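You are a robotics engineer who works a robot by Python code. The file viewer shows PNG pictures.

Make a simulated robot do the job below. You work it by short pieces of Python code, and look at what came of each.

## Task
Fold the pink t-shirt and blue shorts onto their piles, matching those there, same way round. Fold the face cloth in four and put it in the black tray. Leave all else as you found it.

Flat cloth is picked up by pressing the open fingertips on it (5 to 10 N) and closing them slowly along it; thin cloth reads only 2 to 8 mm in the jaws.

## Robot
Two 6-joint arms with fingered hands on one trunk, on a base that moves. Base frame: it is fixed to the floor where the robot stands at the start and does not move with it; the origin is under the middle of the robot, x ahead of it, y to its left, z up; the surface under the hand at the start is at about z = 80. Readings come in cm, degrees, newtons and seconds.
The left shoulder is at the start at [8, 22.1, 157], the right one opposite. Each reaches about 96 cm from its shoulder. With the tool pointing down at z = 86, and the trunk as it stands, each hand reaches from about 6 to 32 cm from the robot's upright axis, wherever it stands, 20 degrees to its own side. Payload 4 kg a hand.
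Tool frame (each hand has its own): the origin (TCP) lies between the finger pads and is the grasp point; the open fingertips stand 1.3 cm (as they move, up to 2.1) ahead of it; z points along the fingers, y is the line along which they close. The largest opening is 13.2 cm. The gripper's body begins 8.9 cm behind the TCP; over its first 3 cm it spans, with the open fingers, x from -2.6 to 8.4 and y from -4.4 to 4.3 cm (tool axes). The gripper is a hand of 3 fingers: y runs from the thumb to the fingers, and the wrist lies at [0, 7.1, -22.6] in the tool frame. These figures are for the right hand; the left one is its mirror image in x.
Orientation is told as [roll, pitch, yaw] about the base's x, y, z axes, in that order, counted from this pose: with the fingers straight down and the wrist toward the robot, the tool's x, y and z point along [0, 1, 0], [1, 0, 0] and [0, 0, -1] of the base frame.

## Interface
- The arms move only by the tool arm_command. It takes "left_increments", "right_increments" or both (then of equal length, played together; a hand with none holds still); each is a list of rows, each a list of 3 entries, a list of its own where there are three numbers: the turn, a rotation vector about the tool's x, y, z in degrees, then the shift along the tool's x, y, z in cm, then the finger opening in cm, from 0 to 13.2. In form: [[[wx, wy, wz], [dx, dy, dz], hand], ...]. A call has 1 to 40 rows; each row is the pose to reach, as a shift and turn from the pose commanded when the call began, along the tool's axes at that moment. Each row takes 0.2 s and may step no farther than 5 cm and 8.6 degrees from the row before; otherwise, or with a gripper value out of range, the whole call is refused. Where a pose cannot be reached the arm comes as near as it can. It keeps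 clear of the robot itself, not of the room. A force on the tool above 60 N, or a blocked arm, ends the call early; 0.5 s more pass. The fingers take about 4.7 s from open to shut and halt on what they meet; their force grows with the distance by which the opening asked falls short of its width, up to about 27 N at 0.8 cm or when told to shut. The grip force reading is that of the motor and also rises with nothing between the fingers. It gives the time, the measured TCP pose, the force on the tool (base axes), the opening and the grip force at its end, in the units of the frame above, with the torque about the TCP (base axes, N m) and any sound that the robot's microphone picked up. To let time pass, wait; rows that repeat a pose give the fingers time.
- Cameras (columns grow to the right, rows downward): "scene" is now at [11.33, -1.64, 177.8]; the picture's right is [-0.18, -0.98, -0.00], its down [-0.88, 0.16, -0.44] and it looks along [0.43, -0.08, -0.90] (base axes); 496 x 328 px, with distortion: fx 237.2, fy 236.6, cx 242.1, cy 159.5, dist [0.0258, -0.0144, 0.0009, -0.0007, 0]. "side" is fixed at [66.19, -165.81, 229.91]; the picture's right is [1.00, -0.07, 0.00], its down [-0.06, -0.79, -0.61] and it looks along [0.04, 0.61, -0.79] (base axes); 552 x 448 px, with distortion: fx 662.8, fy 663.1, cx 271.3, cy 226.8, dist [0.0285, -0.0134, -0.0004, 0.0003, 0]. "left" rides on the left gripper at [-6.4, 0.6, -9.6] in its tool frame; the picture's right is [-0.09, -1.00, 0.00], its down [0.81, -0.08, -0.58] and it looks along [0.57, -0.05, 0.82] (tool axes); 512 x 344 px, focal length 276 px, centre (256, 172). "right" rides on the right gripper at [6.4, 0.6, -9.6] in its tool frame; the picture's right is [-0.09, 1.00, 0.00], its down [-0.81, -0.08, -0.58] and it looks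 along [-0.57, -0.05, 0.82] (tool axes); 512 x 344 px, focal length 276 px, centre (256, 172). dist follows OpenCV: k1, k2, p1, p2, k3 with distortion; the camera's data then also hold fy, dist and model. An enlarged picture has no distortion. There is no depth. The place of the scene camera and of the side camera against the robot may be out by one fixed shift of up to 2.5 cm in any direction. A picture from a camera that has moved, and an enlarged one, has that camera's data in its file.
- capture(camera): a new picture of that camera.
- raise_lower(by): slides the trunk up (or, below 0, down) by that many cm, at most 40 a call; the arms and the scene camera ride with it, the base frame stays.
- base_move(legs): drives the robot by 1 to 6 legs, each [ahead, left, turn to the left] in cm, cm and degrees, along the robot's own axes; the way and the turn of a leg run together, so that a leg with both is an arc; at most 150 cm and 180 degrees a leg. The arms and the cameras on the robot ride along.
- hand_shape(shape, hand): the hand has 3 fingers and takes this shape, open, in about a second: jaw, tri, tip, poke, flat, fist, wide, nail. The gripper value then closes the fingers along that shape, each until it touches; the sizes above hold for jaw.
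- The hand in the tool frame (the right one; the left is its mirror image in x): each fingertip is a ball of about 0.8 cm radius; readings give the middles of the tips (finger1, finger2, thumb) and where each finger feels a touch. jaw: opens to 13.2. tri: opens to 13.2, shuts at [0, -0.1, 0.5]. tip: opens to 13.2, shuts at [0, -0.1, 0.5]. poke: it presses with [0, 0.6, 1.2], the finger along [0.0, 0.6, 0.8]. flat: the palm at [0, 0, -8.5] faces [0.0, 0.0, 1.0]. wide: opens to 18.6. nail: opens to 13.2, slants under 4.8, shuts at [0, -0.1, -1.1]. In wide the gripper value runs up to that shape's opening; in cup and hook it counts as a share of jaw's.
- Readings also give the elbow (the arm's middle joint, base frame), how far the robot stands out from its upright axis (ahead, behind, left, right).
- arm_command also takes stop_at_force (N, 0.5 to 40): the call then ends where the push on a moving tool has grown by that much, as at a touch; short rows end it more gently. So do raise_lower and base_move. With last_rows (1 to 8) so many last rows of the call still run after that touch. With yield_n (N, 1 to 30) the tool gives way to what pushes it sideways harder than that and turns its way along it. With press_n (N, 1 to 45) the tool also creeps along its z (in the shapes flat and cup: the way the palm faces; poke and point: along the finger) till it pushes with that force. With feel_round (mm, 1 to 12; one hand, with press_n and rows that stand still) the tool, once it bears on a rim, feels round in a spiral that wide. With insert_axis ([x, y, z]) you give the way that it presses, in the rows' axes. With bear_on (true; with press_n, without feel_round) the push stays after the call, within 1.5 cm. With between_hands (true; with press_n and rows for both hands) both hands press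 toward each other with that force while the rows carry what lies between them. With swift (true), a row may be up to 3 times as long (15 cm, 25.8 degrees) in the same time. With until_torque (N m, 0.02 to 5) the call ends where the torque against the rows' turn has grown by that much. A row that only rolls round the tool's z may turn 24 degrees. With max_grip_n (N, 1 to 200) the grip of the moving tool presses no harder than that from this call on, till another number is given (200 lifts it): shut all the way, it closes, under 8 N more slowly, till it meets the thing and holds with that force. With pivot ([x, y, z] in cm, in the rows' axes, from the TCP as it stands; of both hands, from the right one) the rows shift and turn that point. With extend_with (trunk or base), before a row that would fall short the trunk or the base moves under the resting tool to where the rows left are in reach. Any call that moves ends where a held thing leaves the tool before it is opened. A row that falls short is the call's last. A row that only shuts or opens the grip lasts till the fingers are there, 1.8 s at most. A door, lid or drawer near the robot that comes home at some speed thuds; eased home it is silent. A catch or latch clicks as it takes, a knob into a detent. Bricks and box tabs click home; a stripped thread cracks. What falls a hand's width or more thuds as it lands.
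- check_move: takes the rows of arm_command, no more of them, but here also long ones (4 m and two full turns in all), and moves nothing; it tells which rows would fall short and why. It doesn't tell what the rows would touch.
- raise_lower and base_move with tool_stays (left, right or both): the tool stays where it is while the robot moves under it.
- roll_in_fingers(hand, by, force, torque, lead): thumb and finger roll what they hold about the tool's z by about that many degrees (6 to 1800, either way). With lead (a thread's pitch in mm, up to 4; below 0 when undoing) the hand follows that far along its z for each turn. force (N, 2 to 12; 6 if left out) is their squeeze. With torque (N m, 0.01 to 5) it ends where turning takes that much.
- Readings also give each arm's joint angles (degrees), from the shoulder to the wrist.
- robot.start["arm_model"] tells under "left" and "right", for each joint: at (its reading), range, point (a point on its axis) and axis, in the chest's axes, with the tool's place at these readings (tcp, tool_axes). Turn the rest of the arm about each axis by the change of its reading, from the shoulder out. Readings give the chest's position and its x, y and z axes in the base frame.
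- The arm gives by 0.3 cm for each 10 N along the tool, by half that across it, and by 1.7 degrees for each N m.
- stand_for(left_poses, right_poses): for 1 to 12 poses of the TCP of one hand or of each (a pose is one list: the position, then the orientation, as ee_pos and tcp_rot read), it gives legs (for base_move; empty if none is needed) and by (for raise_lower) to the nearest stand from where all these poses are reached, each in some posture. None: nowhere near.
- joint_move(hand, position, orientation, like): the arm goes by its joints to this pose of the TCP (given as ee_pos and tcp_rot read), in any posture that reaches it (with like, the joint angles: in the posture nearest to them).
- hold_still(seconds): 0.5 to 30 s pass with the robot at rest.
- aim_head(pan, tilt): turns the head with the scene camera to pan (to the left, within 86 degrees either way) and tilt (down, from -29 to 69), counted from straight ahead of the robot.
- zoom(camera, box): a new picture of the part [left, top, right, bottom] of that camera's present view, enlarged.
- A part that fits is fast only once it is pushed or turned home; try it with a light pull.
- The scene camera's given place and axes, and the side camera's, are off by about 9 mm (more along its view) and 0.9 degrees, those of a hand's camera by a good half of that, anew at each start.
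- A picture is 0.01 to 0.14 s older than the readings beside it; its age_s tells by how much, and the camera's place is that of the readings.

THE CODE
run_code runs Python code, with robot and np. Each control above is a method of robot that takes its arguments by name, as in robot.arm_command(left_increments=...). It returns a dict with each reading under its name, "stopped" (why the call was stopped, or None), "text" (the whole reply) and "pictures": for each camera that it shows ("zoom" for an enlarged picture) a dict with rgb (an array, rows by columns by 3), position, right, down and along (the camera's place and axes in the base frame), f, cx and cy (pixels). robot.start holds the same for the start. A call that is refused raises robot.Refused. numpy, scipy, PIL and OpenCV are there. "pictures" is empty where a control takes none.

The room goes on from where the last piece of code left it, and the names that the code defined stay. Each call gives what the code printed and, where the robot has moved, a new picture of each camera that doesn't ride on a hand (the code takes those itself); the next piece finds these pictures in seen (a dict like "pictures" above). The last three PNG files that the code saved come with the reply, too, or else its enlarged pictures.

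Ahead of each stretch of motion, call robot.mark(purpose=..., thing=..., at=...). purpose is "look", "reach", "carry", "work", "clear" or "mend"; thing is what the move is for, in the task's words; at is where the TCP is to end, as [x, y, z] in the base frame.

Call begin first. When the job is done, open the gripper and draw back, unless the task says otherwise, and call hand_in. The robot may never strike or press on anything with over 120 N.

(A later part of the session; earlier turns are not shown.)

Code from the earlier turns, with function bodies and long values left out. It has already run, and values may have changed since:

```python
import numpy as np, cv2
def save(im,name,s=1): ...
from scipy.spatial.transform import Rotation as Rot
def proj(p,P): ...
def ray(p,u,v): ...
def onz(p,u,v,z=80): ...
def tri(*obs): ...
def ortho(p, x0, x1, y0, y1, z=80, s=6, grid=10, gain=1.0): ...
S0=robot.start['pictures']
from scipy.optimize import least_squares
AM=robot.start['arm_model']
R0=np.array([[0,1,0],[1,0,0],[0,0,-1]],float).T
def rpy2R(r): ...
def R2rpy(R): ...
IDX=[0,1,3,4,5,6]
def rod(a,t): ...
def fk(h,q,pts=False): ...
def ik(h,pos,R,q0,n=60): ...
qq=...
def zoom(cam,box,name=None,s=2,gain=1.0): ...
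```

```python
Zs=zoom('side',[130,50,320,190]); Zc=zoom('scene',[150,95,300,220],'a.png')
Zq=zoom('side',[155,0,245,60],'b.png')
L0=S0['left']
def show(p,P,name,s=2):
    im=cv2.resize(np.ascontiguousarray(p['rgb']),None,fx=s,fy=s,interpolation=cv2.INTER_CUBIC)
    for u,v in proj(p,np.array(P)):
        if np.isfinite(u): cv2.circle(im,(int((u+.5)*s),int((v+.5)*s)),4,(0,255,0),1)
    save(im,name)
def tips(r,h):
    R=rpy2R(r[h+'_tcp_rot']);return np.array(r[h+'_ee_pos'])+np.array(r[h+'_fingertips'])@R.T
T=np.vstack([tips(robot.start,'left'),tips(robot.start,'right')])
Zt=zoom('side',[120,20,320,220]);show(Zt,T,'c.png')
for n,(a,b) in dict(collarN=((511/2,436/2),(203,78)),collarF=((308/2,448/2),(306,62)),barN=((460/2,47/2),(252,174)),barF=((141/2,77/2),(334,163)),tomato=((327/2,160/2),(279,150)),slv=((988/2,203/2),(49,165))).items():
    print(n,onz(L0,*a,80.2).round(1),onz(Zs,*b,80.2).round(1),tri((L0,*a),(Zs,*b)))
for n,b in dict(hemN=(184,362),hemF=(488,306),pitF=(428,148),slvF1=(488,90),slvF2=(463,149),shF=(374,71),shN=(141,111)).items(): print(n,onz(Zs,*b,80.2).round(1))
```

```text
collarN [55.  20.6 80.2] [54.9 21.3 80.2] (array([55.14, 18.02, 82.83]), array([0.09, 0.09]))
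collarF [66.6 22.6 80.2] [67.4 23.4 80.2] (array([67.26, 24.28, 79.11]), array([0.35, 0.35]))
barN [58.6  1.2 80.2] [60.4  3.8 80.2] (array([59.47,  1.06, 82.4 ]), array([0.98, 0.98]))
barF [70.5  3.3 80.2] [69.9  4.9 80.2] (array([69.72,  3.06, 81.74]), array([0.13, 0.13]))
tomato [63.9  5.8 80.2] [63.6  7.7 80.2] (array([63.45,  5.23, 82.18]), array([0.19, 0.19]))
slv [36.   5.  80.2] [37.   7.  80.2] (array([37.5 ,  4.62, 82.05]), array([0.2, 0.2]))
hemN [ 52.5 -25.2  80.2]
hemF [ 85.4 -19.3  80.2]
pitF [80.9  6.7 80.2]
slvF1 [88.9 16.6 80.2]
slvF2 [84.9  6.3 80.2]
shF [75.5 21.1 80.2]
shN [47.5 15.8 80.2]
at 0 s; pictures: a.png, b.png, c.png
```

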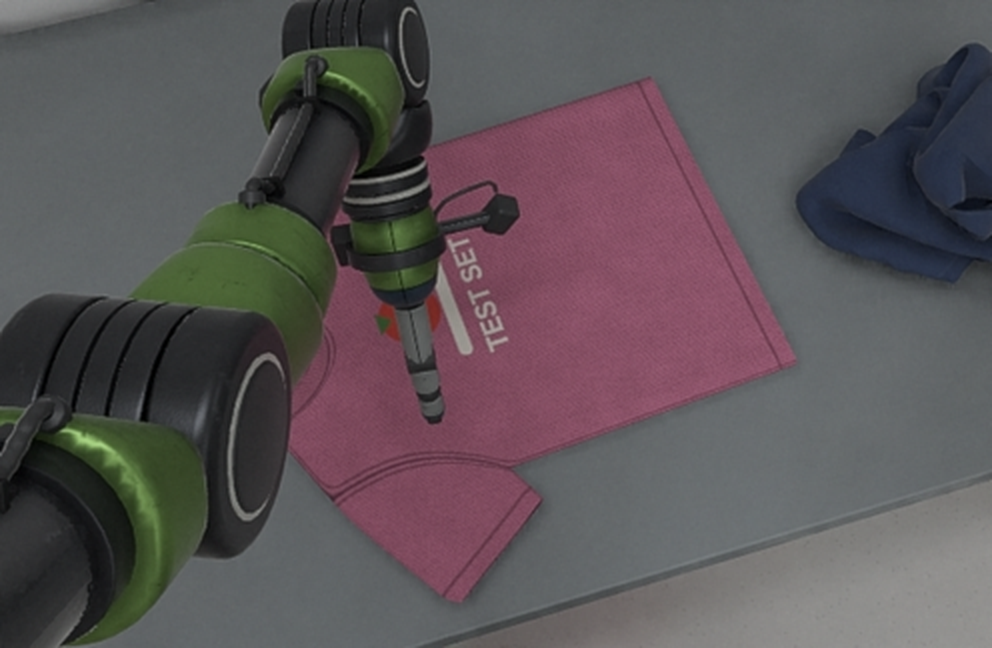

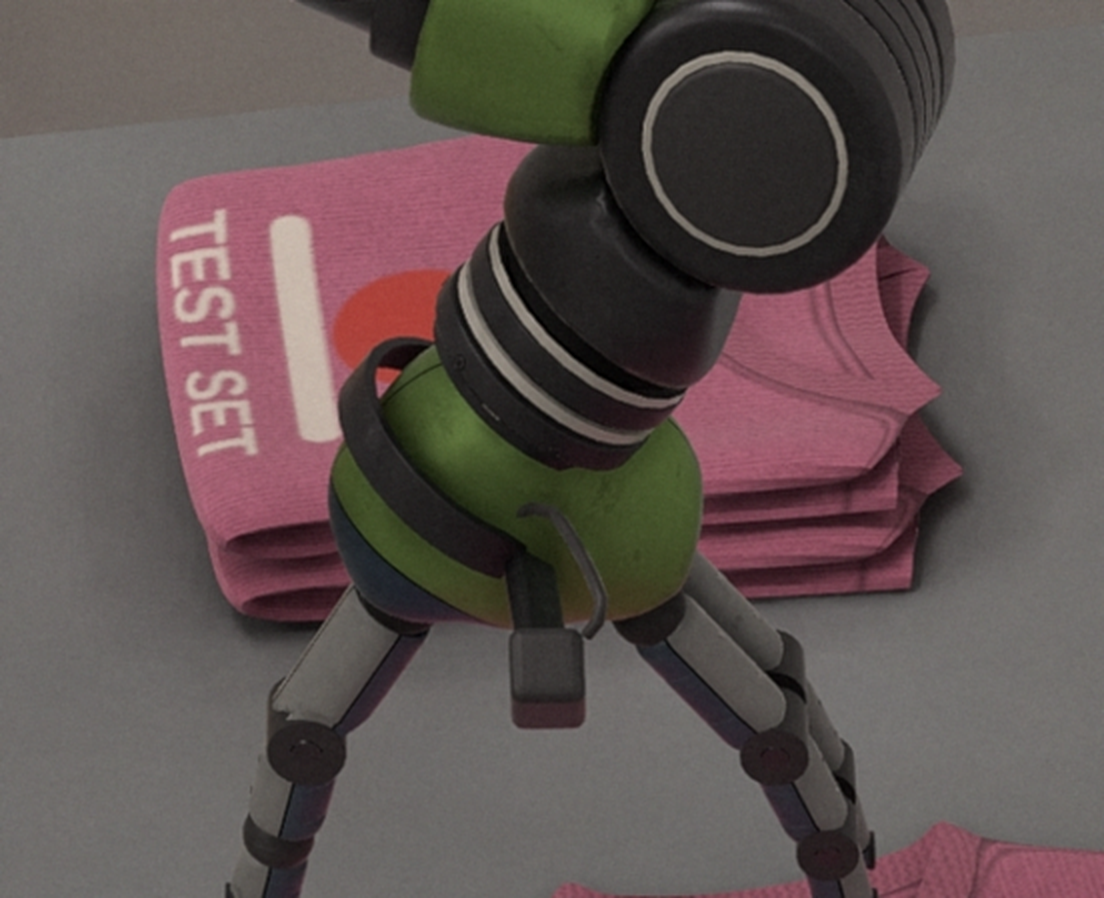

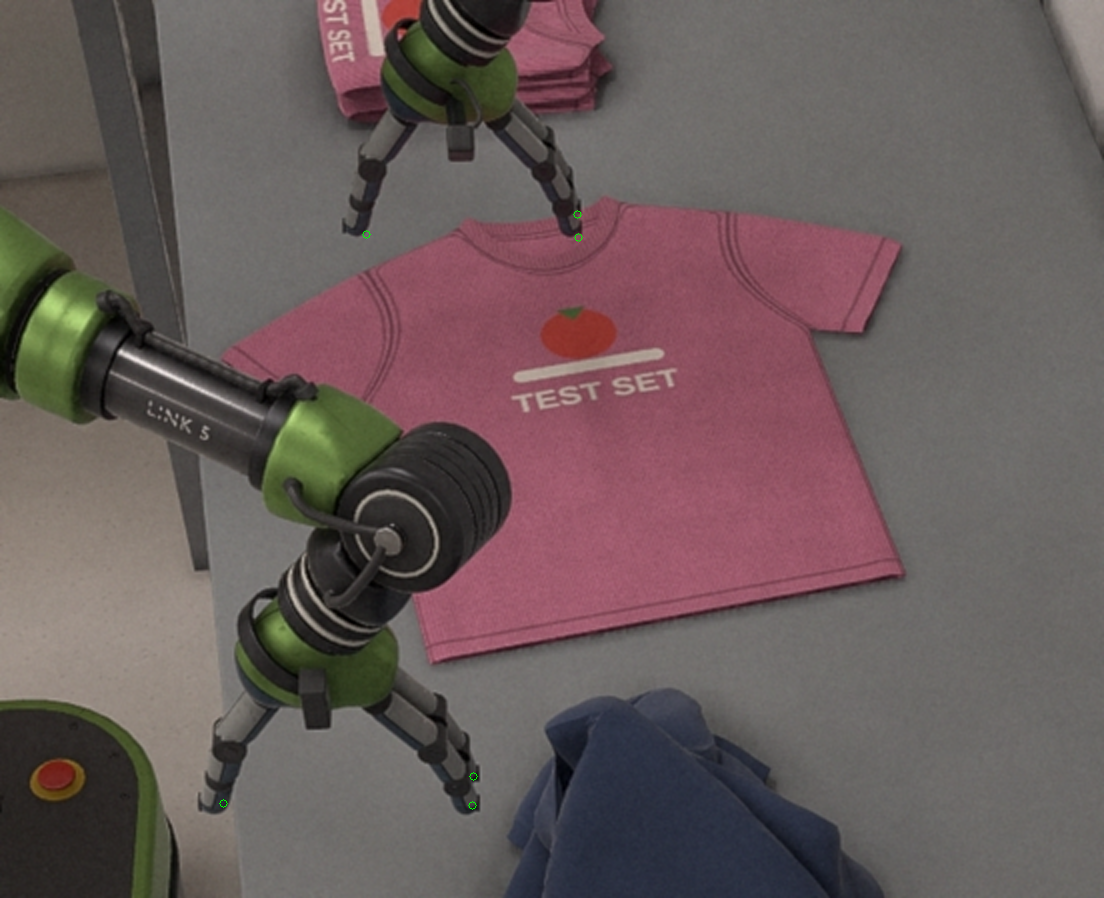

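```python
from scipy.interpolate import PchipInterpolator, CubicSpline
from scipy.spatial.transform import RotationSpline, Slerp
TH=np.radians(6.2)
eu=np.array([np.cos(TH),np.sin(TH),0]);ev=np.array([-np.sin(TH),np.cos(TH),0]);ez=np.array([0,0,1.])
def W(u,v,z): return u*eu+v*ev+z*ez
def UV(p): p=np.asarray(p);return np.stack([p@eu,p@ev,p[...,2]],-1).round(1)
def Rz(d): return Rot.from_euler('z',d,degrees=True).as_matrix()
def ori(yaw,lu=0,lv=0):
    # yaw against the table; fingers lean toward +u by lu, toward +v by lv (degrees)
    return Rz(6.2)@Rot.from_rotvec(np.radians([lv,-lu,0])).as_matrix()@Rz(yaw)@R0
# a key: [u,v,z,yaw,lu,lv,gap]
def keypose(k): return W(*k[:3]),ori(*k[3:6])
ST={'r':robot.start}
def upd(r): ST['r']=r;return r
def q_now(h): return np.array(ST['r'][h+'_joint angles'])[IDX]
def curkey(h):
    r=ST['r'];p=np.array(r[h+'_ee_pos']);R=Rz(-6.2)@rpy2R(r[h+'_tcp_rot'])
    z=R[:,2];ax=np.cross([0,0,-1],z);s=np.linalg.norm(ax);an=np.arctan2(s,-z[2])
    rv=ax/s*an if s>1e-9 else np.zeros(3)
    Y=Rot.from_rotvec(-rv).as_matrix()@R@R0.T;yaw=np.degrees(np.arctan2(Y[1,0],Y[0,0]))
    j7=q_now(h)[5]*(1 if h=='left' else -1)
    if j7<-60 and yaw>60:yaw-=360
    if j7>60 and yaw<-60:yaw+=360
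    return np.array([p@eu,p@ev,p[2],yaw,-np.degrees(rv[1]),np.degrees(rv[0]),ST.get(h+'_gap',13.2)])
def dense(KL,KR,step=3.0,rstep=7.5,ease=True):
    Ks=[np.array(K,float) for K in (KL,KR) if K is not None]
    d=np.max([np.maximum.reduce([np.linalg.norm(np.diff(K[:,:3],axis=0),axis=1)/step,np.linalg.norm(np.diff(K[:,3:6],axis=0),axis=1)/rstep,np.abs(np.diff(K[:,6]))/0.7]) for K in Ks],0)
    t=np.r_[0,np.cumsum(np.maximum(d,0.5))];T=t[-1]
    n=int(np.ceil(T))+(2 if ease else 0)
    while True:
        v=np.ones(n)
        if ease and n>3: v[0]=v[-1]=.4;v[1]=v[-2]=.8
        s=np.cumsum(v)/v.sum()*T
        out=[PchipInterpolator(t,K,axis=0)(np.minimum(s,T)) for K in Ks]
        ok=True
        for K,o in zip(Ks,out):
            f=np.vstack([K[0],o]);Rs=[ori(*k[3:6]) for k in f]
            if np.linalg.norm(np.diff(f[:,:3],axis=0),axis=1).max()>4.9 or max(np.degrees(Rot.from_matrix(a.T@b).magnitude()) for a,b in zip(Rs,Rs[1:]))>8.4: ok=False
        if ok:break
        n+=1
    it=iter(out);return [next(it) if K is not None else None for K in (KL,KR)]
def segd(a,b,c,d):
    s=np.linspace(0,1,9)[:,None];A=a+s*(b-a);C=c+s*(d-c)
    return np.linalg.norm(A[:,None]-C[None],axis=2).min()
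def caps(h,q):
    p,R,P,A=fk(h,q,True);sx=1 if h=='right' else -1
    T=lambda v:p+R@np.array(v,float)
    return [(P[1],P[2],6.5),(P[2],P[4],5),(P[4]-2.5*A[4],P[4]+2.5*A[4],5.5),(P[4],T([0,0,-12]),4.7),(T([0,0,-11]),T([6.6*sx,.6,-10.3]),2),(T([0,3,-8]),T([0,2,0]),2.2),(T([0,-3,-8]),T([0,-2,0]),1.4)]
def sim(DL,DR,stand=None,q0=None,verbose=True):
    if stand is None:
        C=np.array(ST['r']['chest position']);Rc=np.array(ST['r']['chest axes']).T
    else:
        C=W(stand[0],stand[1],stand[3]);Rc=Rz(stand[2]+6.2)
    q={'left':q_now('left'),'right':q_now('right')} if q0 is None else dict(q0)
    n=len(DL if DL is not None else DR);log=[]
    for i in range(n):
        row=[]
        for h,D in (('left',DL),('right',DR)):
            if D is None: row+=[0,99,0];continue
            p,R=keypose(D[i]);qq,e,mg=ik(h,Rc.T@(p-C),Rc.T@R,q[h]);jump=np.abs(qq-q[h]).max() if i else 0;q[h]=qq;row+=[e,mg,jump]
        cl=min(segd(a,b,c,d)-r1-r2 for a,b,r1 in caps('left',q['left']) for c,d,r2 in caps('right',q['right']))
        log.append(row+[cl])
    g=np.array(log)
    if verbose: print('n',n,'L err %.1f@%d mg %.0f jump %.0f | R err %.1f@%d mg %.0f jump %.0f | clear %.1f@%d'%(g[:,0].max(),g[:,0].argmax(),g[:,1].min(),g[:,2].max(),g[:,3].max(),g[:,3].argmax(),g[:,4].min(),g[:,5].max(),g[:,6].min(),g[:,6].argmin()),q['left'].round(),q['right'].round())
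    return g,q
O=np.array([60.8,21.5,80]);sa=np.array([.177,-.984,0]);sb=np.array([.984,.177,0])
gl=UV(O+5.5*sa-9.8*sb);gr=UV(O+42.5*sa-9.8*sb);print(gl,gr)
def pair(u,v,z,ang,yl,yr,lu=0,lv=0,gap=0,half=18.5):
    d=np.array([-np.sin(np.radians(ang)),np.cos(np.radians(ang))])*half
    return [u+d[0],v+d[1],z,yl,lu,lv,gap],[u-d[0],v-d[1],z,yr,lu,lv,gap]
c=(gl+gr)/2
qa={'left':np.array([0,30,50,0,-40,-160.]),'right':np.array([0,30,50,0,-40,160.])}
qb={'left':np.array([0,30,50,0,-40,-160.]),'right':np.array([0,30,50,0,-40,-160.])}
print('no turn')
K=[pair(c[0],c[1],81.5,4,-166,170),pair(50,c[1],100,2,-166,170),pair(38,c[1],119,0,-166,168),pair(58,c[1],100,0,-166,168,-20),pair(76,c[1],82.5,0,-166,168,-35)]
DL,DR=dense([k[0] for k in K],[k[1] for k in K])
for st in ((12,-5,0,150),(18,-5,0,145),(18,-5,0,138),(22,-5,0,150)): sim(DL,DR,st,qa)
print('turn')
K=[pair(c[0],c[1],81.5,4,-166,-160),pair(58,c[1]-2,102,10,-160,-155),pair(60,-14,119,50,-130,-130),pair(63,-24,118,90,-90,-90),pair(63,-6,99,90,-90,-90,0,-20),pair(63,12,82.5,90,-90,-90,0,-35)]
DL,DR=dense([k[0] for k in K],[k[1] for k in K])
for st in ((18,-5,0,145),(18,-12,0,138),(22,-5,0,150),(22,-20,20,150),(22,-25,30,150),(20,-30,30,142)): sim(DL,DR,st,qb)
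# base geometry
for uv in ((238,252),(207,275),(283,265)): print(onz(S0['scene'],*uv,30).round(),onz(S0['scene'],*uv,22).round())
print(tri((S0['scene'],219.5,277),(S0['side'],110,193)),tri((S0['scene'],266,267.5),(S0['side'],105,248)))
print([onz(S0['side'],*uv,26).round() for uv in ((47,246),(57,205),(135,220),(5,255))])
```

```text
[53.4  8.6 80. ] [ 56.  -28.3  80. ]
no turn
n 34 L err 11.4@14 mg 0 jump 22 | R err 20.5@14 mg 0 jump 21 | clear 16.1@14 [  -9.   40.   31.   -9.  -66. -157.] [ -0.  38.  34.  -8. -65. 172.]
n 34 L err 17.6@14 mg 0 jump 14 | R err 32.8@14 mg 0 jump 14 | clear 13.2@14 [ -10.   41.   31.  -10.  -70. -155.] [ -0.  39.  34.  -8. -69. 172.]
n 34 L err 21.7@14 mg 0 jump 15 | R err 27.1@14 mg 0 jump 10 | clear 7.4@14 [ -10.   35.   54.  -10.  -86. -158.] [ -0.  34.  56.  -8. -85. 172.]
n 34 L err 16.8@14 mg 0 jump 14 | R err 31.1@17 mg 0 jump 20 | clear 14.0@14 [ -11.   35.   32.  -11.  -65. -154.] [ -0.  33.  36.  -8. -65. 172.]
turn
n 41 L err 36.5@22 mg 0 jump 18 | R err 41.9@32 mg 0 jump 21 | clear -10.9@25 [  6. -29. 116.  -5. -87. -96.] [ -40.   50.   27.    5.  -70. -172.]
n 41 L err 34.5@29 mg 0 jump 29 | R err 38.1@32 mg 0 jump 22 | clear -6.7@23 [  25.  -27.  127.   -5.  -98. -116.] [ -44.   66.    4.    5.  -63. -172.]
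n 41 L err 38.9@22 mg 0 jump 17 | R err 40.8@28 mg 0 jump 23 | clear -10.6@26 [  7. -33. 110.  -5. -76. -96.] [ -42.   45.   29.    5.  -67. -172.]
n 41 L err 31.3@23 mg 0 jump 16 | R err 33.5@28 mg 0 jump 20 | clear -10.9@23 [  14.  -15.   98.   -4.  -81. -124.] [ -32.   58.    2.    4.  -53. -172.]
n 41 L err 27.4@22 mg 0 jump 13 | R err 31.5@28 mg 0 jump 25 | clear -9.9@22 [   8.   -5.   89.   -4.  -81. -127.] [ -25.   46.   27.    3.  -65. -172.]
n 41 L err 24.7@26 mg 0 jump 17 | R err 29.0@33 mg 0 jump 21 | clear -0.8@22 [  12.    1.   96.   -4.  -94. -132.] [ -25.   50.   31.    4.  -72. -172.]
[24. -2. 30.] [25. -2. 22.]
[16. 18. 30.] [16. 19. 22.]
[ 13. -25.  30.] [ 13. -27.  22.]
(array([14.05, 11.09, 29.14]), array([0.68, 0.68])) (array([ 14.06, -15.59,  28.55]), array([0.7, 0.7]))
[array([ -8., -11.,  26.]), array([-7.,  9., 26.]), array([25., -1., 26.]), array([-23., -14.,  26.])]
at 0 s; pictures: none, as the robot has not moved
```

```python
SEEDS=([0,40,50,0,-100,0],[0,40,50,0,-40,160],[0,40,50,0,-40,-160],[0,40,50,50,-60,70],[0,40,50,-50,-60,-70])
def ikkey(h,k,stand):
    C=W(stand[0],stand[1],stand[3]);Rc=Rz(stand[2]+6.2);p,R=keypose(k);best=None
    for q0 in SEEDS:
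        q,e,mg=ik(h,Rc.T@(p-C),Rc.T@R,q0,40)
        if best is None or e<best[1]-0.05: best=(q,e,mg)
        if e<0.05:break
    return best
for st in ((12,-8,0,145),(18,-8,0,150)):
  print(st)
  K=[pair(c[0],c[1],81.5,4,-160,160),pair(50,c[1],100,2,-160,160),pair(42,c[1],119,0,-160,160),pair(60,c[1],100,0,-160,160,-20),pair(78,c[1],82.5,0,-160,160,-35)]
  for a,b in K:
    A=ikkey('left',a,st);B=ikkey('right',b,st);print(A[0].round(),round(A[1],1),B[0].round(),round(B[1],1))
print('pitch reach, yaw 0')
for H in (157,145):
  for lu in (0,15,30,45):
    for z in (81.5,100,119):
        print(H,lu,z,[x for x in range(20,95,5) if ikkey('left',[x,18,z,0,lu,0,0],(0,0,0,H))[1]<.1])
```

```text
(12, -8, 0, 145)
[ -16.  -15.  105.  -26.  -59. -136.] 0.0 [  -8.  -12.  103.  -21.  -56. -146.] 0.0
[ -19.  -16.  137.  -24.  -89. -147.] 0.0 [  -9.  -16.  137.  -18.  -86. -155.] 0.0
[ -27.    4.  147.  -37. -115. -168.] 10.9 [ -14.    0.  147.  -26. -115. -170.] 11.3
[ -11.   12.  109.  -16. -105. -158.] 0.0 [  -5.   11.  110.  -15. -104. -163.] 0.0
[  -7.   46.   27.  -13.  -70. -153.] 5.5 [  -3.   45.   27.  -12.  -69. -157.] 5.2
(18, -8, 0, 150)
[ -21.  -22.  102.  -32.  -52. -126.] 0.0 [ -10.  -20.  100.  -26.  -47. -138.] 0.0
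[ -25.  -29.  137.  -28.  -79. -137.] 0.0 [ -12.  -29.  137.  -21.  -74. -148.] 0.0
[ -39.  -22.  147.  -38. -115. -150.] 15.3 [ -22.  -27.  147.  -28. -114. -157.] 20.1
[ -13.    0.  114.  -17.  -99. -155.] 0.0 [  -6.   -1.  115.  -15.  -98. -160.] 0.0
[  -8.   40.   27.  -13.  -65. -151.] 3.5 [  -4.   40.   27.  -13.  -64. -155.] 3.2
pitch reach, yaw 0
157 0 81.5 [20, 25, 30, 35, 40, 45]
157 0 100 []
157 0 119 []
157 15 81.5 [20, 25, 30, 35, 40, 45, 50, 55]
157 15 100 [65, 70]
157 15 119 []
157 30 81.5 [20, 25, 30, 35, 40, 45, 50, 55, 60]
157 30 100 [20, 25, 30, 35, 40, 45, 50, 55, 60, 65, 70, 75]
157 30 119 [80]
157 45 81.5 [20, 25, 30, 35, 40, 45, 50, 55, 60, 65]
157 45 100 [20, 25, 30, 35, 40, 45, 50, 55, 60, 65, 70, 75, 80]
157 45 119 [75, 80, 85]
145 0 81.5 []
145 0 100 []
145 0 119 []
145 15 81.5 [20, 25, 30, 55, 60, 65]
145 15 100 [75]
145 15 119 []
145 30 81.5 [20, 25, 30, 35, 40, 45, 50, 55, 60, 65, 70]
145 30 100 [75, 80]
145 30 119 []
145 45 81.5 [20, 25, 30, 35, 40, 45, 50, 55, 60, 65, 70, 75]
145 45 100 [35, 40, 45, 50, 55, 60, 65, 70, 75, 80, 85]
145 45 119 [85, 90]
at 0 s; pictures: none, as the robot has not moved
```

```python
import time;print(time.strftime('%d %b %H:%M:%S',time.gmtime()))
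def sim2(DL,DR,st,verbose=True):
    q0={'left':ikkey('left',DL[0],st)[0],'right':ikkey('right',DR[0],st)[0]}
    return sim(DL,DR,st,q0,verbose)
gl=UV(O+5.5*sa+9.8*sb);gr=UV(O+42.5*sa+9.8*sb);c=(gl+gr)/2;print(gl,gr)
def Bpath(ang,ue,ve,yl=-166,yr=166,top=118):
    d=np.array([np.cos(np.radians(ang)),np.sin(np.radians(ang))]);e=np.array([ue,ve])
    def P(t,z,lean,a=ang): return pair(*(e+t*d),z,a,yl+a,yr+a,lean*d[0],lean*d[1])
    m=(c[:2]+e+37*d)/2
    K=[pair(c[0],c[1],81.5,4,yl+4,yr+4),pair(*m,101,(4+ang)/2,yl+(4+ang)/2,yr+(4+ang)/2),P(37,top,0),P(30,top-4,8),P(16,98,18),P(5,86,25),P(0,83,25)]
    return dense([k[0] for k in K],[k[1] for k in K])
for ang,ue,ve,sts in ((0,46,-6,[(12,-8,0,148),(15,-8,0,148),(12,-8,0,143)]),(25,49,-15,[(14,-22,15,146),(16,-25,20,146),(14,-25,20,142)]),(35,52,-18,[(16,-28,25,144),(18,-30,30,142)])):
    DL,DR=Bpath(ang,ue,ve)
    for st in sts: print(ang,st,end=' ');sim2(DL,DR,st)
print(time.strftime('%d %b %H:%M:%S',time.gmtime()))
```

```text
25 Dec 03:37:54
[72.9 10.  80. ] [ 75.5 -26.9  80. ]
0 (12, -8, 0, 148) n 32 L err 0.0@26 mg 6 jump 11 | R err 0.0@27 mg 9 jump 10 | clear 17.7@12 [-18. -37. 107. -73. -26. -90.] [-34. -35. 106. -72. -41. -84.]
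0 (15, -8, 0, 148) n 32 L err 0.0@26 mg 5 jump 12 | R err 0.0@26 mg 8 jump 11 | clear 17.7@12 [-24. -41. 108. -78. -31. -82.] [-43. -38. 107. -74. -49. -78.]
0 (12, -8, 0, 143) n 32 L err 0.0@29 mg 5 jump 10 | R err 0.0@27 mg 7 jump 10 | clear 17.7@12 [ -18.  -40.  117.  -60.  -29. -104.] [-34. -38. 116. -65. -44. -94.]
25 (14, -22, 15, 146) n 33 L err 0.0@27 mg 8 jump 9 | R err 0.0@32 mg 2 jump 11 | clear 17.6@10 [-48. -34. 109. -68. -64. -79.] [  -2.  -32.  109.   -6.  -12. -167.]
25 (16, -25, 20, 146) n 33 L err 0.0@0 mg 3 jump 10 | R err 0.0@28 mg 4 jump 10 | clear 17.6@10 [-42. -36. 110. -69. -54. -82.] [  -9.  -36.  110.  -51.  -16. -118.]
25 (14, -25, 20, 142) n 33 L err 0.0@28 mg 3 jump 10 | R err 0.0@0 mg 3 jump 11 | clear 17.6@10 [-39. -35. 117. -64. -54. -92.] [  -5.  -36.  117.  -28.  -20. -143.]
35 (16, -28, 25, 144) n 34 L err 0.3@0 mg 0 jump 9 | R err 20.3@33 mg 0 jump 11 | clear 17.5@11 [-53. -29. 111. -66. -71. -83.] [  13.  -30.  114.   32.  -23. -172.]
35 (18, -30, 30, 142) n 34 L err 2.2@0 mg 0 jump 10 | R err 10.9@33 mg 0 jump 10 | clear 17.4@11 [-52. -32. 115. -65. -66. -88.] [  11.  -36.  118.   17.  -18. -172.]
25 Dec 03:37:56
at 0 s; pictures: none, as the robot has not moved
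```

```python
def rows(h,D):
    r=ST['r'];p0=np.array(r[h+'_ee_pos']);Rc=rpy2R(r[h+'_tcp_rot']);out=[]
    for k in D:
        p,R=keypose(k)
        out.append([np.degrees(Rot.from_matrix(Rc.T@R).as_rotvec()).round(3).tolist(),(Rc.T@(p-p0)).round(3).tolist(),float(np.clip(round(k[6],2),0,13.2))])
    return out
def rep(r=None):
    r=r or ST['r']
    print('t',r['time_s'],'stopped:',r['stopped'])
    for h in ('left','right'):
        print(' ',h,curkey(h)[:6].round(1),'gap',r[h+'_finger_gap'],'grip',r[h+'_gripper_force'],'F',r[h+'_contact_force'],'q',q_now(h).round())
def run(DL,DR,quiet=False,**kw):
    n=len(DL if DL is not None else DR);parts=int(np.ceil(n/40));m=int(np.ceil(n/parts))
    for i in range(0,n,m):
        a={}
        for h,D in (('left',DL),('right',DR)):
            if D is not None: a[h+'_increments']=rows(h,D[i:i+m])
        r=upd(robot.arm_command(**a,**kw))
        for h,D in (('left',DL),('right',DR)):
            if D is not None: ST[h+'_gap']=D[i:i+m][-1][6]
        if r['stopped']:break
    if not quiet: rep()
    return r
def chk(DL,DR):
    a={}
    for h,D in (('left',DL),('right',DR)):
        if D is not None: a[h+'_increments']=rows(h,D[:40])
    return robot.check_move(**a)['text']
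def plan(KL,KR,**kw):
    return dense(None if KL is None else [curkey('left')]+list(KL),None if KR is None else [curkey('right')]+list(KR),**kw)
def okay(g): return g[:,0].max()<0.4 and g[:,3].max()<0.4 and g[:,6].min()>0 and max(g[:,2].max(),g[:,5].max())<35
def stand_now():
    x,y,hd=ST['r']['robot x, y, heading'];p=np.array([x,y,0]);return np.array([p@eu,p@ev,hd-6.2,ST['r']['chest position'][2]])
def leg_to(u,v,hd):
    # one leg; the way is taken as an arc
    s=stand_now();d=Rz(-s[2])@np.array([u-s[0],v-s[1],0]);a=np.radians(hd-s[2])
    if abs(a)<1e-3: return [float(d[0]),float(d[1]),0.]
    M=np.array([[np.sin(a),-(1-np.cos(a))],[1-np.cos(a),np.sin(a)]])/a
    l=np.linalg.solve(M,d[:2]);return [float(l[0]),float(l[1]),float(hd-s[2])]
gl=UV(O+5.5*sa+9.5*sb);gr=UV(O+42.5*sa+9.5*sb);c=(gl+gr)/2
DL,DR=Bpath(25,50,-8)
for st in ((14,-14,14,146),(14,-16,16,146),(15,-14,14,145)): sim2(DL,DR,st)
print(curkey('left'),curkey('right'),stand_now())
a=UV(np.array([55,11,105.]));b=UV(np.array([49,-28,105.]))
DL,DR=plan([[57,0,97,-60,0,0,10.5],[*a,-180,0,0,4.5]],[[44,-48,96,50,0,0,10.5],[*b,150,0,0,4.5]],rstep=8)
g,q=sim(DL,DR);print(chk(DL,DR))
```

```text
n 34 L err 0.0@28 mg 12 jump 9 | R err 5.2@33 mg 0 jump 11 | clear 17.6@11 [-49. -32. 109. -68. -66. -79.] [   1.  -31.  108.    7.  -13. -172.]
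n 34 L err 0.0@28 mg 12 jump 9 | R err 0.0@33 mg 2 jump 11 | clear 17.6@11 [-43. -33. 109. -68. -59. -82.] [  -2.  -31.  108.  -13.  -13. -159.]
n 34 L err 0.0@28 mg 11 jump 9 | R err 3.6@33 mg 0 jump 11 | clear 17.6@11 [-51. -34. 111. -67. -69. -79.] [   0.  -33.  111.    5.  -14. -172.]
[56.72661242 -1.34430045 93.18       -6.2        -0.          0.
 13.2       ] [ 4.32235951e+01 -5.25856960e+01  9.32100000e+01 -6.30008727e+00
 -8.84225579e-02  1.10369566e-01  1.32000000e+01] [  0.28096539  -0.19146396  -6.2        156.95      ]
n 25 L err 1.3@6 mg 0 jump 9 | R err 0.0@24 mg 1 jump 7 | clear 17.1@16 [ -16.    7.  102.  -15.  -72. -157.] [   5.   -4.  114.  -13.  -72. -162.]
left hand would fall short: row 5, 6, 7, 8, 9, 10 (row 5: joint 5 at its end (1 is at the shoulder); short by 0.4 cm and 4.0 degrees; another posture of the arm reaches the last pose; with extend_with the robot looks for a place from which the rows are in reach)
left fingertips at the last pose, as now bent (base frame): [[47.4, 11.5, 104.6], [47.6, 9.1, 104.6], [62.3, 11.9, 104.7]]
right fingertips at the last pose, as now bent (base frame): [[41.6, -26.0, 104.6], [42.6, -23.8, 104.6], [55.7, -30.9, 104.7]]
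at 0 s; pictures: scene, side
```

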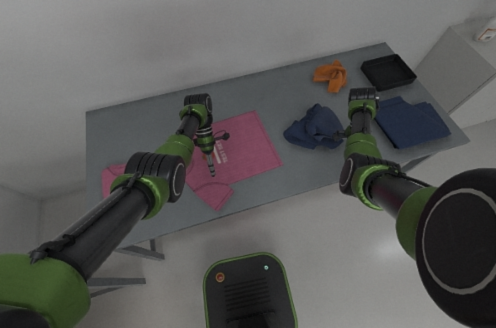

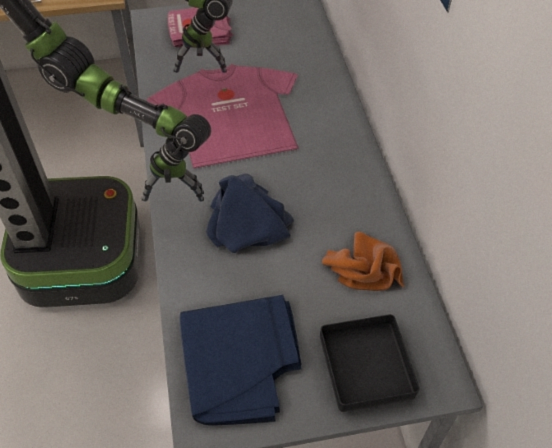

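```python
DL,DR=plan([[58,0,94.5,-60,3,0,10.5],[*a,-180,0,0,4.5]],[[44,-48,95.5,50,0,0,10.5],[*b,150,0,0,4.5]],rstep=8)
g,q=sim(DL,DR)
if okay(g):
    robot.mark(purpose='reach',thing='pink t-shirt',at=W(*gl[:2],82).tolist())
    r=run(DL,DR);print(r['left_fingertips'],r['right_fingertips'])
    if not r['stopped']:
        lg=leg_to(13.5,-17,15.5);print(lg)
        r=upd(robot.base_move(legs=[lg]));rep();print(stand_now())
        r=upd(robot.raise_lower(by=-11));rep();print(stand_now())
        a1=robot.capture(camera='left')['pictures']['left'];b1=robot.capture(camera='right')['pictures']['right']
        save(np.vstack([a1['rgb'],b1['rgb']]),'a.png',1.5)
```

```text
n 25 L err 0.0@0 mg 5 jump 9 | R err 0.0@24 mg 1 jump 7 | clear 17.1@16 [ -16.    7.  102.  -15.  -72. -157.] [   5.   -4.  114.  -13.  -72. -162.]
t 6.5 stopped: None
  left [ 5.570e+01  5.100e+00  1.051e+02 -1.800e+02  0.000e+00 -1.000e-01] gap 4.48 grip 0.0 F [0.0, -0.2, 1.0] q [ -16.    6.  103.  -15.  -72. -158.]
  right [ 4.560e+01 -3.290e+01  1.051e+02  1.497e+02 -1.000e-01 -2.000e-01] gap 4.48 grip 0.1 F [0.1, 0.3, 0.2] q [   5.   -4.  115.  -13.  -73. -161.]
[[-1.18, 2.99, 0.5], [1.24, 3.02, 0.44], [0.06, -3.11, 0.4]] [[1.24, 3.13, 0.5], [-1.23, 3.1, 0.53], [-0.01, -3.13, 0.44]]
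[11.883776123195922, -17.931843141851665, 21.7]
t 9.1 stopped: None
  left [ 6.310e+01  8.000e+00  1.052e+02 -1.587e+02  0.000e+00 -1.000e-01] gap 4.48 grip 0.1 F [-0.2, 0.2, 0.9] q [ -16.    6.  103.  -15.  -72. -158.]
  right [ 67.5 -31.1 105.1 171.1  -0.   -0.2] gap 4.48 grip 0.1 F [-0.2, 0.3, 0.2] q [   5.   -4.  115.  -13.  -73. -161.]
[ 13.2296345  -17.10886235  15.3        156.96      ]
t 10.8 stopped: None
  left [ 6.320e+01  8.000e+00  9.420e+01 -1.586e+02  0.000e+00 -1.000e-01] gap 4.48 grip 0.0 F [-0.5, 0.6, 1.3] q [ -16.    6.  103.  -15.  -72. -158.]
  right [ 67.6 -31.2  94.1 171.1  -0.   -0.2] gap 4.48 grip 0.1 F [-0.1, 0.1, 0.7] q [   5.   -4.  115.  -13.  -73. -161.]
[ 13.21969299 -17.10778236  15.3        145.92      ]
at 11 s; pictures: scene, side, a.png
```

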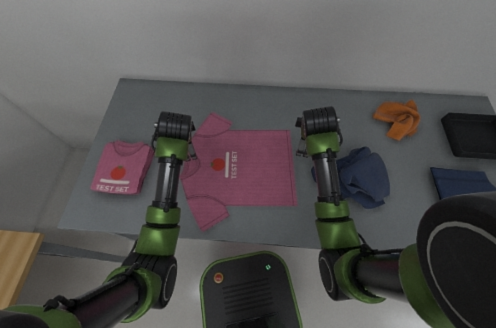

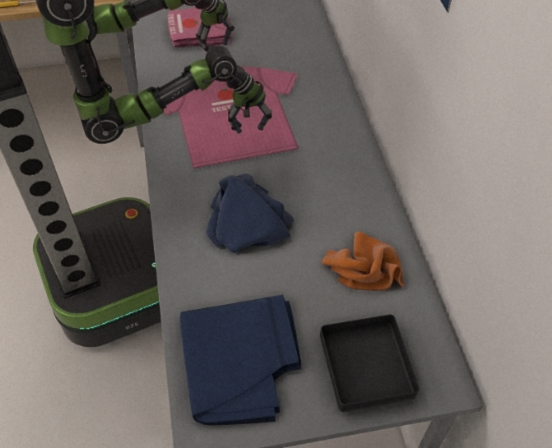

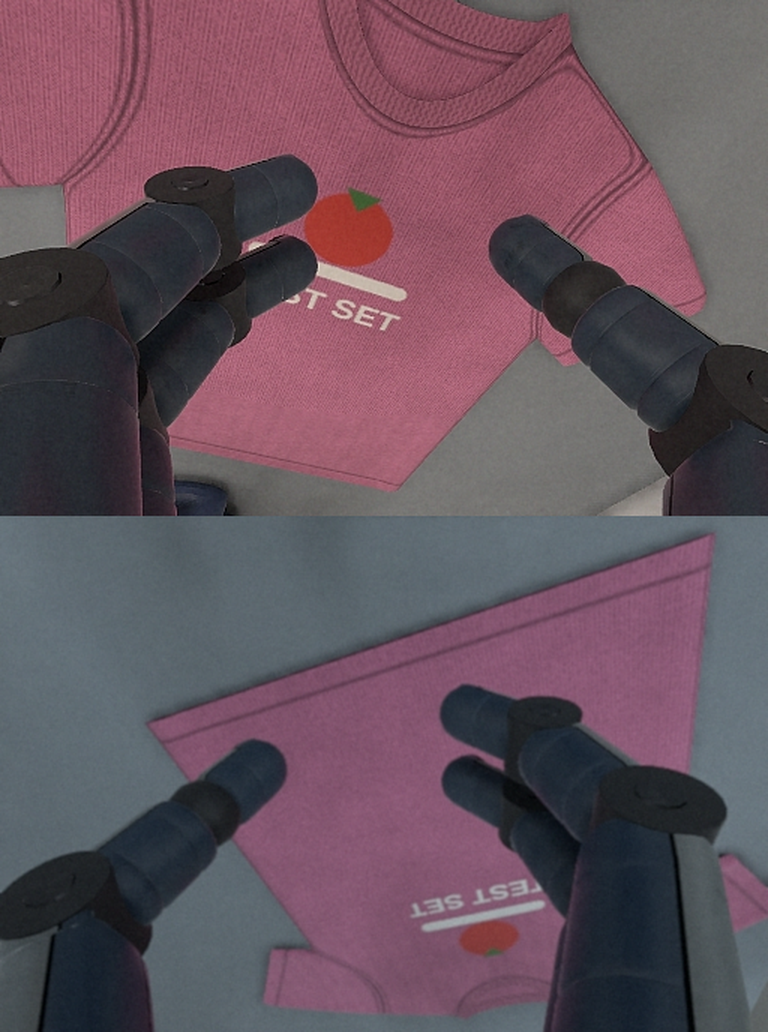

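```python
np.set_printoptions(suppress=True,precision=2,linewidth=160)
def top(p,u0,u1,v0,v1,z=80.2,s=12,grid=5,gain=1.0,marks=None,gamma=1.0):
    us=u1-np.arange(int((u1-u0)*s))/s;vs=v1-np.arange(int((v1-v0)*s))/s
    U,V=np.meshgrid(us,vs,indexing='ij')
    uv=np.nan_to_num(proj(p,U[...,None]*eu+V[...,None]*ev+z*ez),nan=-100).clip(-100,5000).astype(np.float32)
    im=cv2.remap(np.ascontiguousarray(p['rgb']),uv[...,0],uv[...,1],cv2.INTER_CUBIC)
    im=np.clip(255*(im/255.*gain)**gamma,0,255).astype(np.uint8)
    if grid:
        ov=im.copy();gu=np.arange(np.ceil(u0/grid)*grid,u1,grid);gv=np.arange(np.ceil(v0/grid)*grid,v1,grid)
        for x in gu: r=int(round((u1-x)*s));cv2.line(ov,(0,r),(im.shape[1],r),(255,255,0),1)
        for y in gv: c=int(round((v1-y)*s));cv2.line(ov,(c,0),(c,im.shape[0]),(255,255,0),1)
        im=cv2.addWeighted(ov,0.22,im,0.78,0)
        for x in gu: cv2.putText(im,'%g'%x,(2,int(round((u1-x)*s))-2),0,0.4,(255,255,0),1)
        for y in gv: cv2.putText(im,'%g'%y,(int(round((v1-y)*s))+2,12),0,0.4,(255,255,0),1)
    for m in (marks if marks is not None else []): cv2.circle(im,(int(round((v1-m[1])*s)),int(round((u1-m[0])*s))),5,(0,255,0),1)
    return im
def cap(c): return robot.capture(camera=c)['pictures'][c]
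def zoomto(cam,u0,u1,v0,v1,z0=80,z1=86):
    p=cap(cam);P=np.array([W(u,v,z) for u in (u0,u1) for v in (v0,v1) for z in (z0,z1)]);uv=proj(p,P)
    H,Wd=p['rgb'].shape[:2]
    box=[max(0,np.nanmin(uv[:,0])),max(0,np.nanmin(uv[:,1])),min(Wd,np.nanmax(uv[:,0])),min(H,np.nanmax(uv[:,1]))]
    return zoom(cam,box)
save(np.hstack([top(a1,35,95,-35,25,s=10,marks=[gl,gr]),top(b1,35,95,-35,25,s=10,marks=[gl,gr],gain=1.3)]),'a.png')
zs1=zoomto('scene',35,95,-35,25);zd1=zoomto('side',35,95,-35,25)
save(np.hstack([top(zs1,35,95,-35,25,s=10,marks=[gl,gr],gain=1.3),top(zd1,35,95,-35,25,s=10,marks=[gl,gr],gain=1.3)]),'b.png')
zp1=zoomto('scene',42,76,22,55);zp2=zoomto('side',42,76,22,55)
save(np.hstack([top(zp1,40,78,20,58,z=85,s=15,gain=1.3),top(zp2,40,78,20,58,z=85,s=15,gain=1.3)]),'c.png')
```

```text
at 11 s; pictures: a.png, b.png, c.png
```

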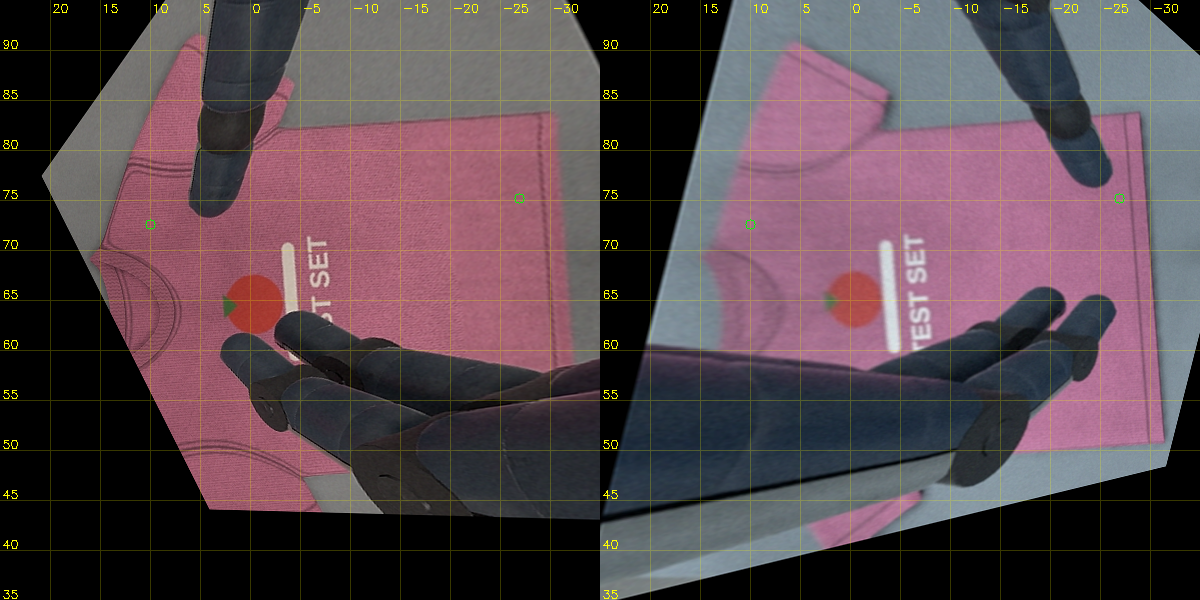

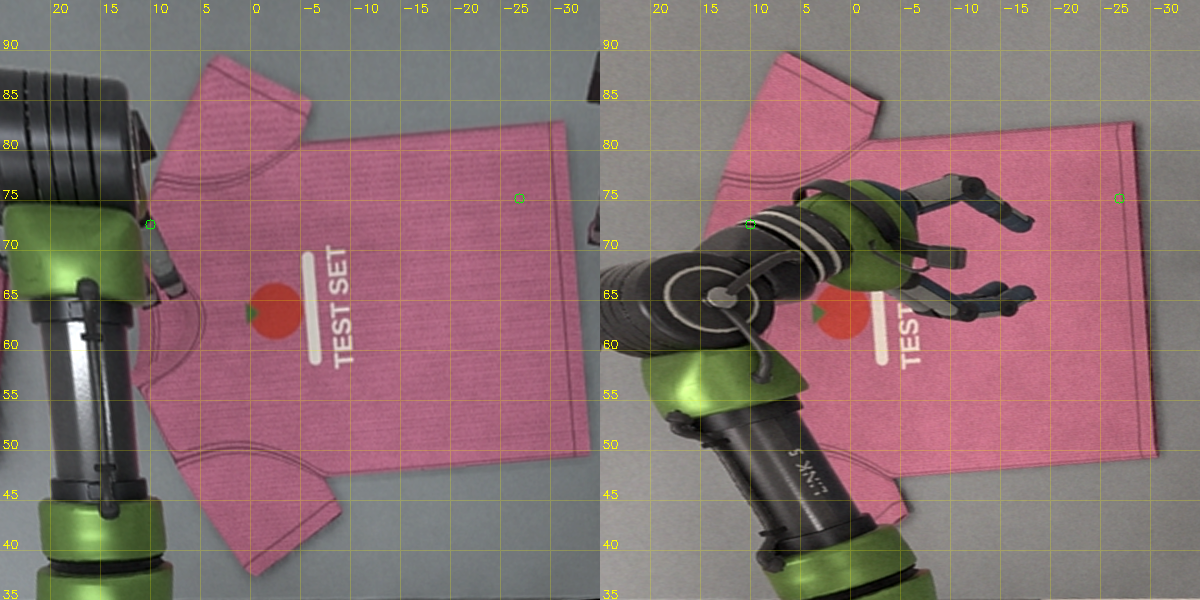

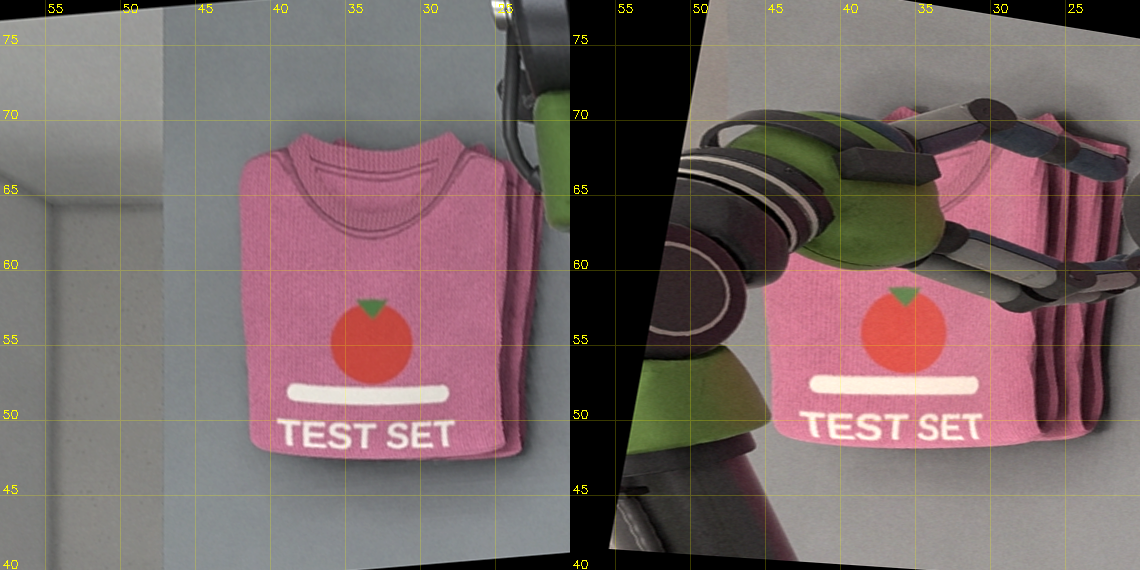

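```python
def px(p,c,r,u1=95,v1=25,s=10,z=80.2): return proj(p,W(u1-r/s,v1-c/s,z))
OBS=[]
def add(cam,p,d,**kw):
    for n,(c_,r_) in d.items(): OBS.append((cam,p,n,px(p,c_%600,r_,**kw)))
add('left',a1,dict(collarF=(90,260),tomato=(253,304),barF=(288,243),pitF=(280,128),hemF=(557,112),slvF2=(294,82)))
add('right',b1,dict(collarF=(705,256),tomato=(854,299),barF=(886,240),barN=(894,353),pitF=(880,132),slvF1=(795,42),slvF2=(891,94),hemF=(1140,112),hemN=(1165,441)))
add('scene',zs1,dict(tomato=(275,311),barF=(307,251),barN=(316,365),pitF=(301,143),slvF1=(216,55),slvF2=(312,102),hemF=(565,121),hemN=(590,452),pitN=(326,474),slvN1=(255,575),slvN2=(341,512),collarN=(133,373)))
add('side',zd1,dict(barN=(882,365),pitF=(871,141),slvF1=(785,52),slvF2=(881,100),hemF=(1133,123),hemN=(1157,455),pitN=(895,478),slvN2=(912,513),tomato=(842,311)))
for n,uv in dict(collarN=(511,436),collarF=(308,448),barN=(460,47),barF=(141,77),tomato=(327,160),slvN1=(988,203),pitN=(795,12)).items(): OBS.append(('left',L0,n,np.array(uv)/2-.25))
for n,uv in dict(hemF=(650,77),hemN=(797,361),pitN=(513,467),slvN2=(542,501),slvN1=(459,603),barN=(467,355)).items(): OBS.append(('scene',Zc,n,np.array(uv)/2-.25))
for n,uv in dict(collarF=(607,198),collarN=(470,219)).items(): OBS.append(('side',Zt,n,np.array(uv)/2-.25))
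FIX=[('side',Zt,T[2],np.array([355,226])/2),('side',Zt,T[0],np.array([570,227])/2),('side',Zt,T[5],np.array([213,801])/2),('side',Zt,T[3],np.array([467,801])/2),('scene',Zc,T[2],np.array([433,411])/2)]
T1=tips(ST['r'],'right');FIX+=[('side',zd1,T1[2],px(zd1,425,222)),('side',zd1,T1[1],px(zd1,426,297))]
CAMS=['left','right','scene','side'];CAL={k:np.zeros(6) for k in CAMS}
def corr(cam,p,x=None):
    x=CAL[cam] if x is None else x
    M=np.stack([p['right'],p['down'],p['along']],1);M2=M@Rot.from_rotvec(np.radians(x[:3])).as_matrix()
    q=dict(p);q['right'],q['down'],q['along']=M2.T;q['position']=p['position']+M@x[3:];return q
names=sorted({o[2] for o in OBS});P0=np.array([[onz(o[1],*o[3])[:2] for o in OBS if o[2]==n][0] for n in names])
def res(x):
    cal=dict(zip(CAMS,x[:24].reshape(4,6)));z=x[24];P=x[25:].reshape(-1,2);e=[]
    for cam,p,n,uv in OBS:
        X=np.r_[P[names.index(n)],z];q=corr(cam,p,cal[cam]);d=np.linalg.norm(X-q['position'])
        e+=list((proj(q,X)-uv)/p['f']*d/0.15)
    for cam,p,X,uv in FIX:
        q=corr(cam,p,cal[cam]);d=np.linalg.norm(X-q['position']);e+=list((proj(q,X)-uv)/p['f']*d/0.25)
    for k in CAMS: e+=list(cal[k]/(np.array([.35]*3+[.3]*3) if k in('left','right') else np.array([.6]*3+[1.2]*3)))
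    return np.array(e)
sol=least_squares(res,np.r_[np.zeros(24),80.3,P0.ravel()],loss='soft_l1')
print(sol.x[:24].reshape(4,6),sol.x[24],np.abs(sol.fun).max(),sol.fun.std())
PT={n:UV(np.r_[p,sol.x[24]]) for n,p in zip(names,sol.x[25:].reshape(-1,2))}
for n in PT:print(n,PT[n])
CAL=dict(zip(CAMS,sol.x[:24].reshape(4,6)))
```

```text
[[-0.12 -0.1  -0.01 -0.49  0.16  1.29]
 [-0.16  0.43  0.17  0.62 -0.04 -0.42]
 [-0.18  0.18  0.26 -2.35 -0.81  0.72]
 [-0.11 -0.02  0.01  0.29 -0.58  2.58]] 80.71917691577192 6.3403874383242025 1.1178237891605776
barF [70.1 -3.7 80.7]
barN [58.9 -4.4 80.7]
collarF [68.5 14.7 80.7]
collarN [57.9 13.8 80.7]
hemF [ 82.7 -29.1  80.7]
hemN [ 50.1 -31.5  80.7]
pitF [80.8 -3.2 80.7]
pitN [47.9 -5.4 80.7]
slvF1 [89.6  5.2 80.7]
slvF2 [84.8 -4.3 80.7]
slvN1 [38.1  1.6 80.7]
slvN2 [44.3 -7.  80.7]
tomato [64.2 -0.5 80.7]
at 11 s; pictures: none, as the robot has not moved
```

```python
f=sol.fun
for i,o in enumerate(OBS):
    if np.abs(f[2*i:2*i+2]).max()>1.5: print(o[0],o[2],o[1] is L0,(f[2*i:2*i+2]*.15))
print(f[2*len(OBS):2*len(OBS)+2*len(FIX)].reshape(-1,2)*.25)
for cam,p,h,r in (('left',a1,'left',ST['r']),('right',b1,'right',ST['r'])):
    show(p,tips(r,h),cam+'.png')
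show(corr('side',zd1),np.vstack([tips(ST['r'],'right'),tips(ST['r'],'left')]),'c.png')
```

```text
left hemF False [0.4  0.05]
right slvF2 False [-0.26  0.07]
scene collarN False [-0.33  0.18]
left collarN True [-0.42 -0.1 ]
left pitN True [-0.07 -0.23]
[[ 0.16  0.08]
 [ 0.09  0.24]
 [-0.14  0.21]
 [-0.15 -1.42]
 [ 0.22  0.13]
 [-0.07 -0.01]
 [ 0.4  -1.59]]
at 11 s; pictures: left.png, right.png, c.png
```

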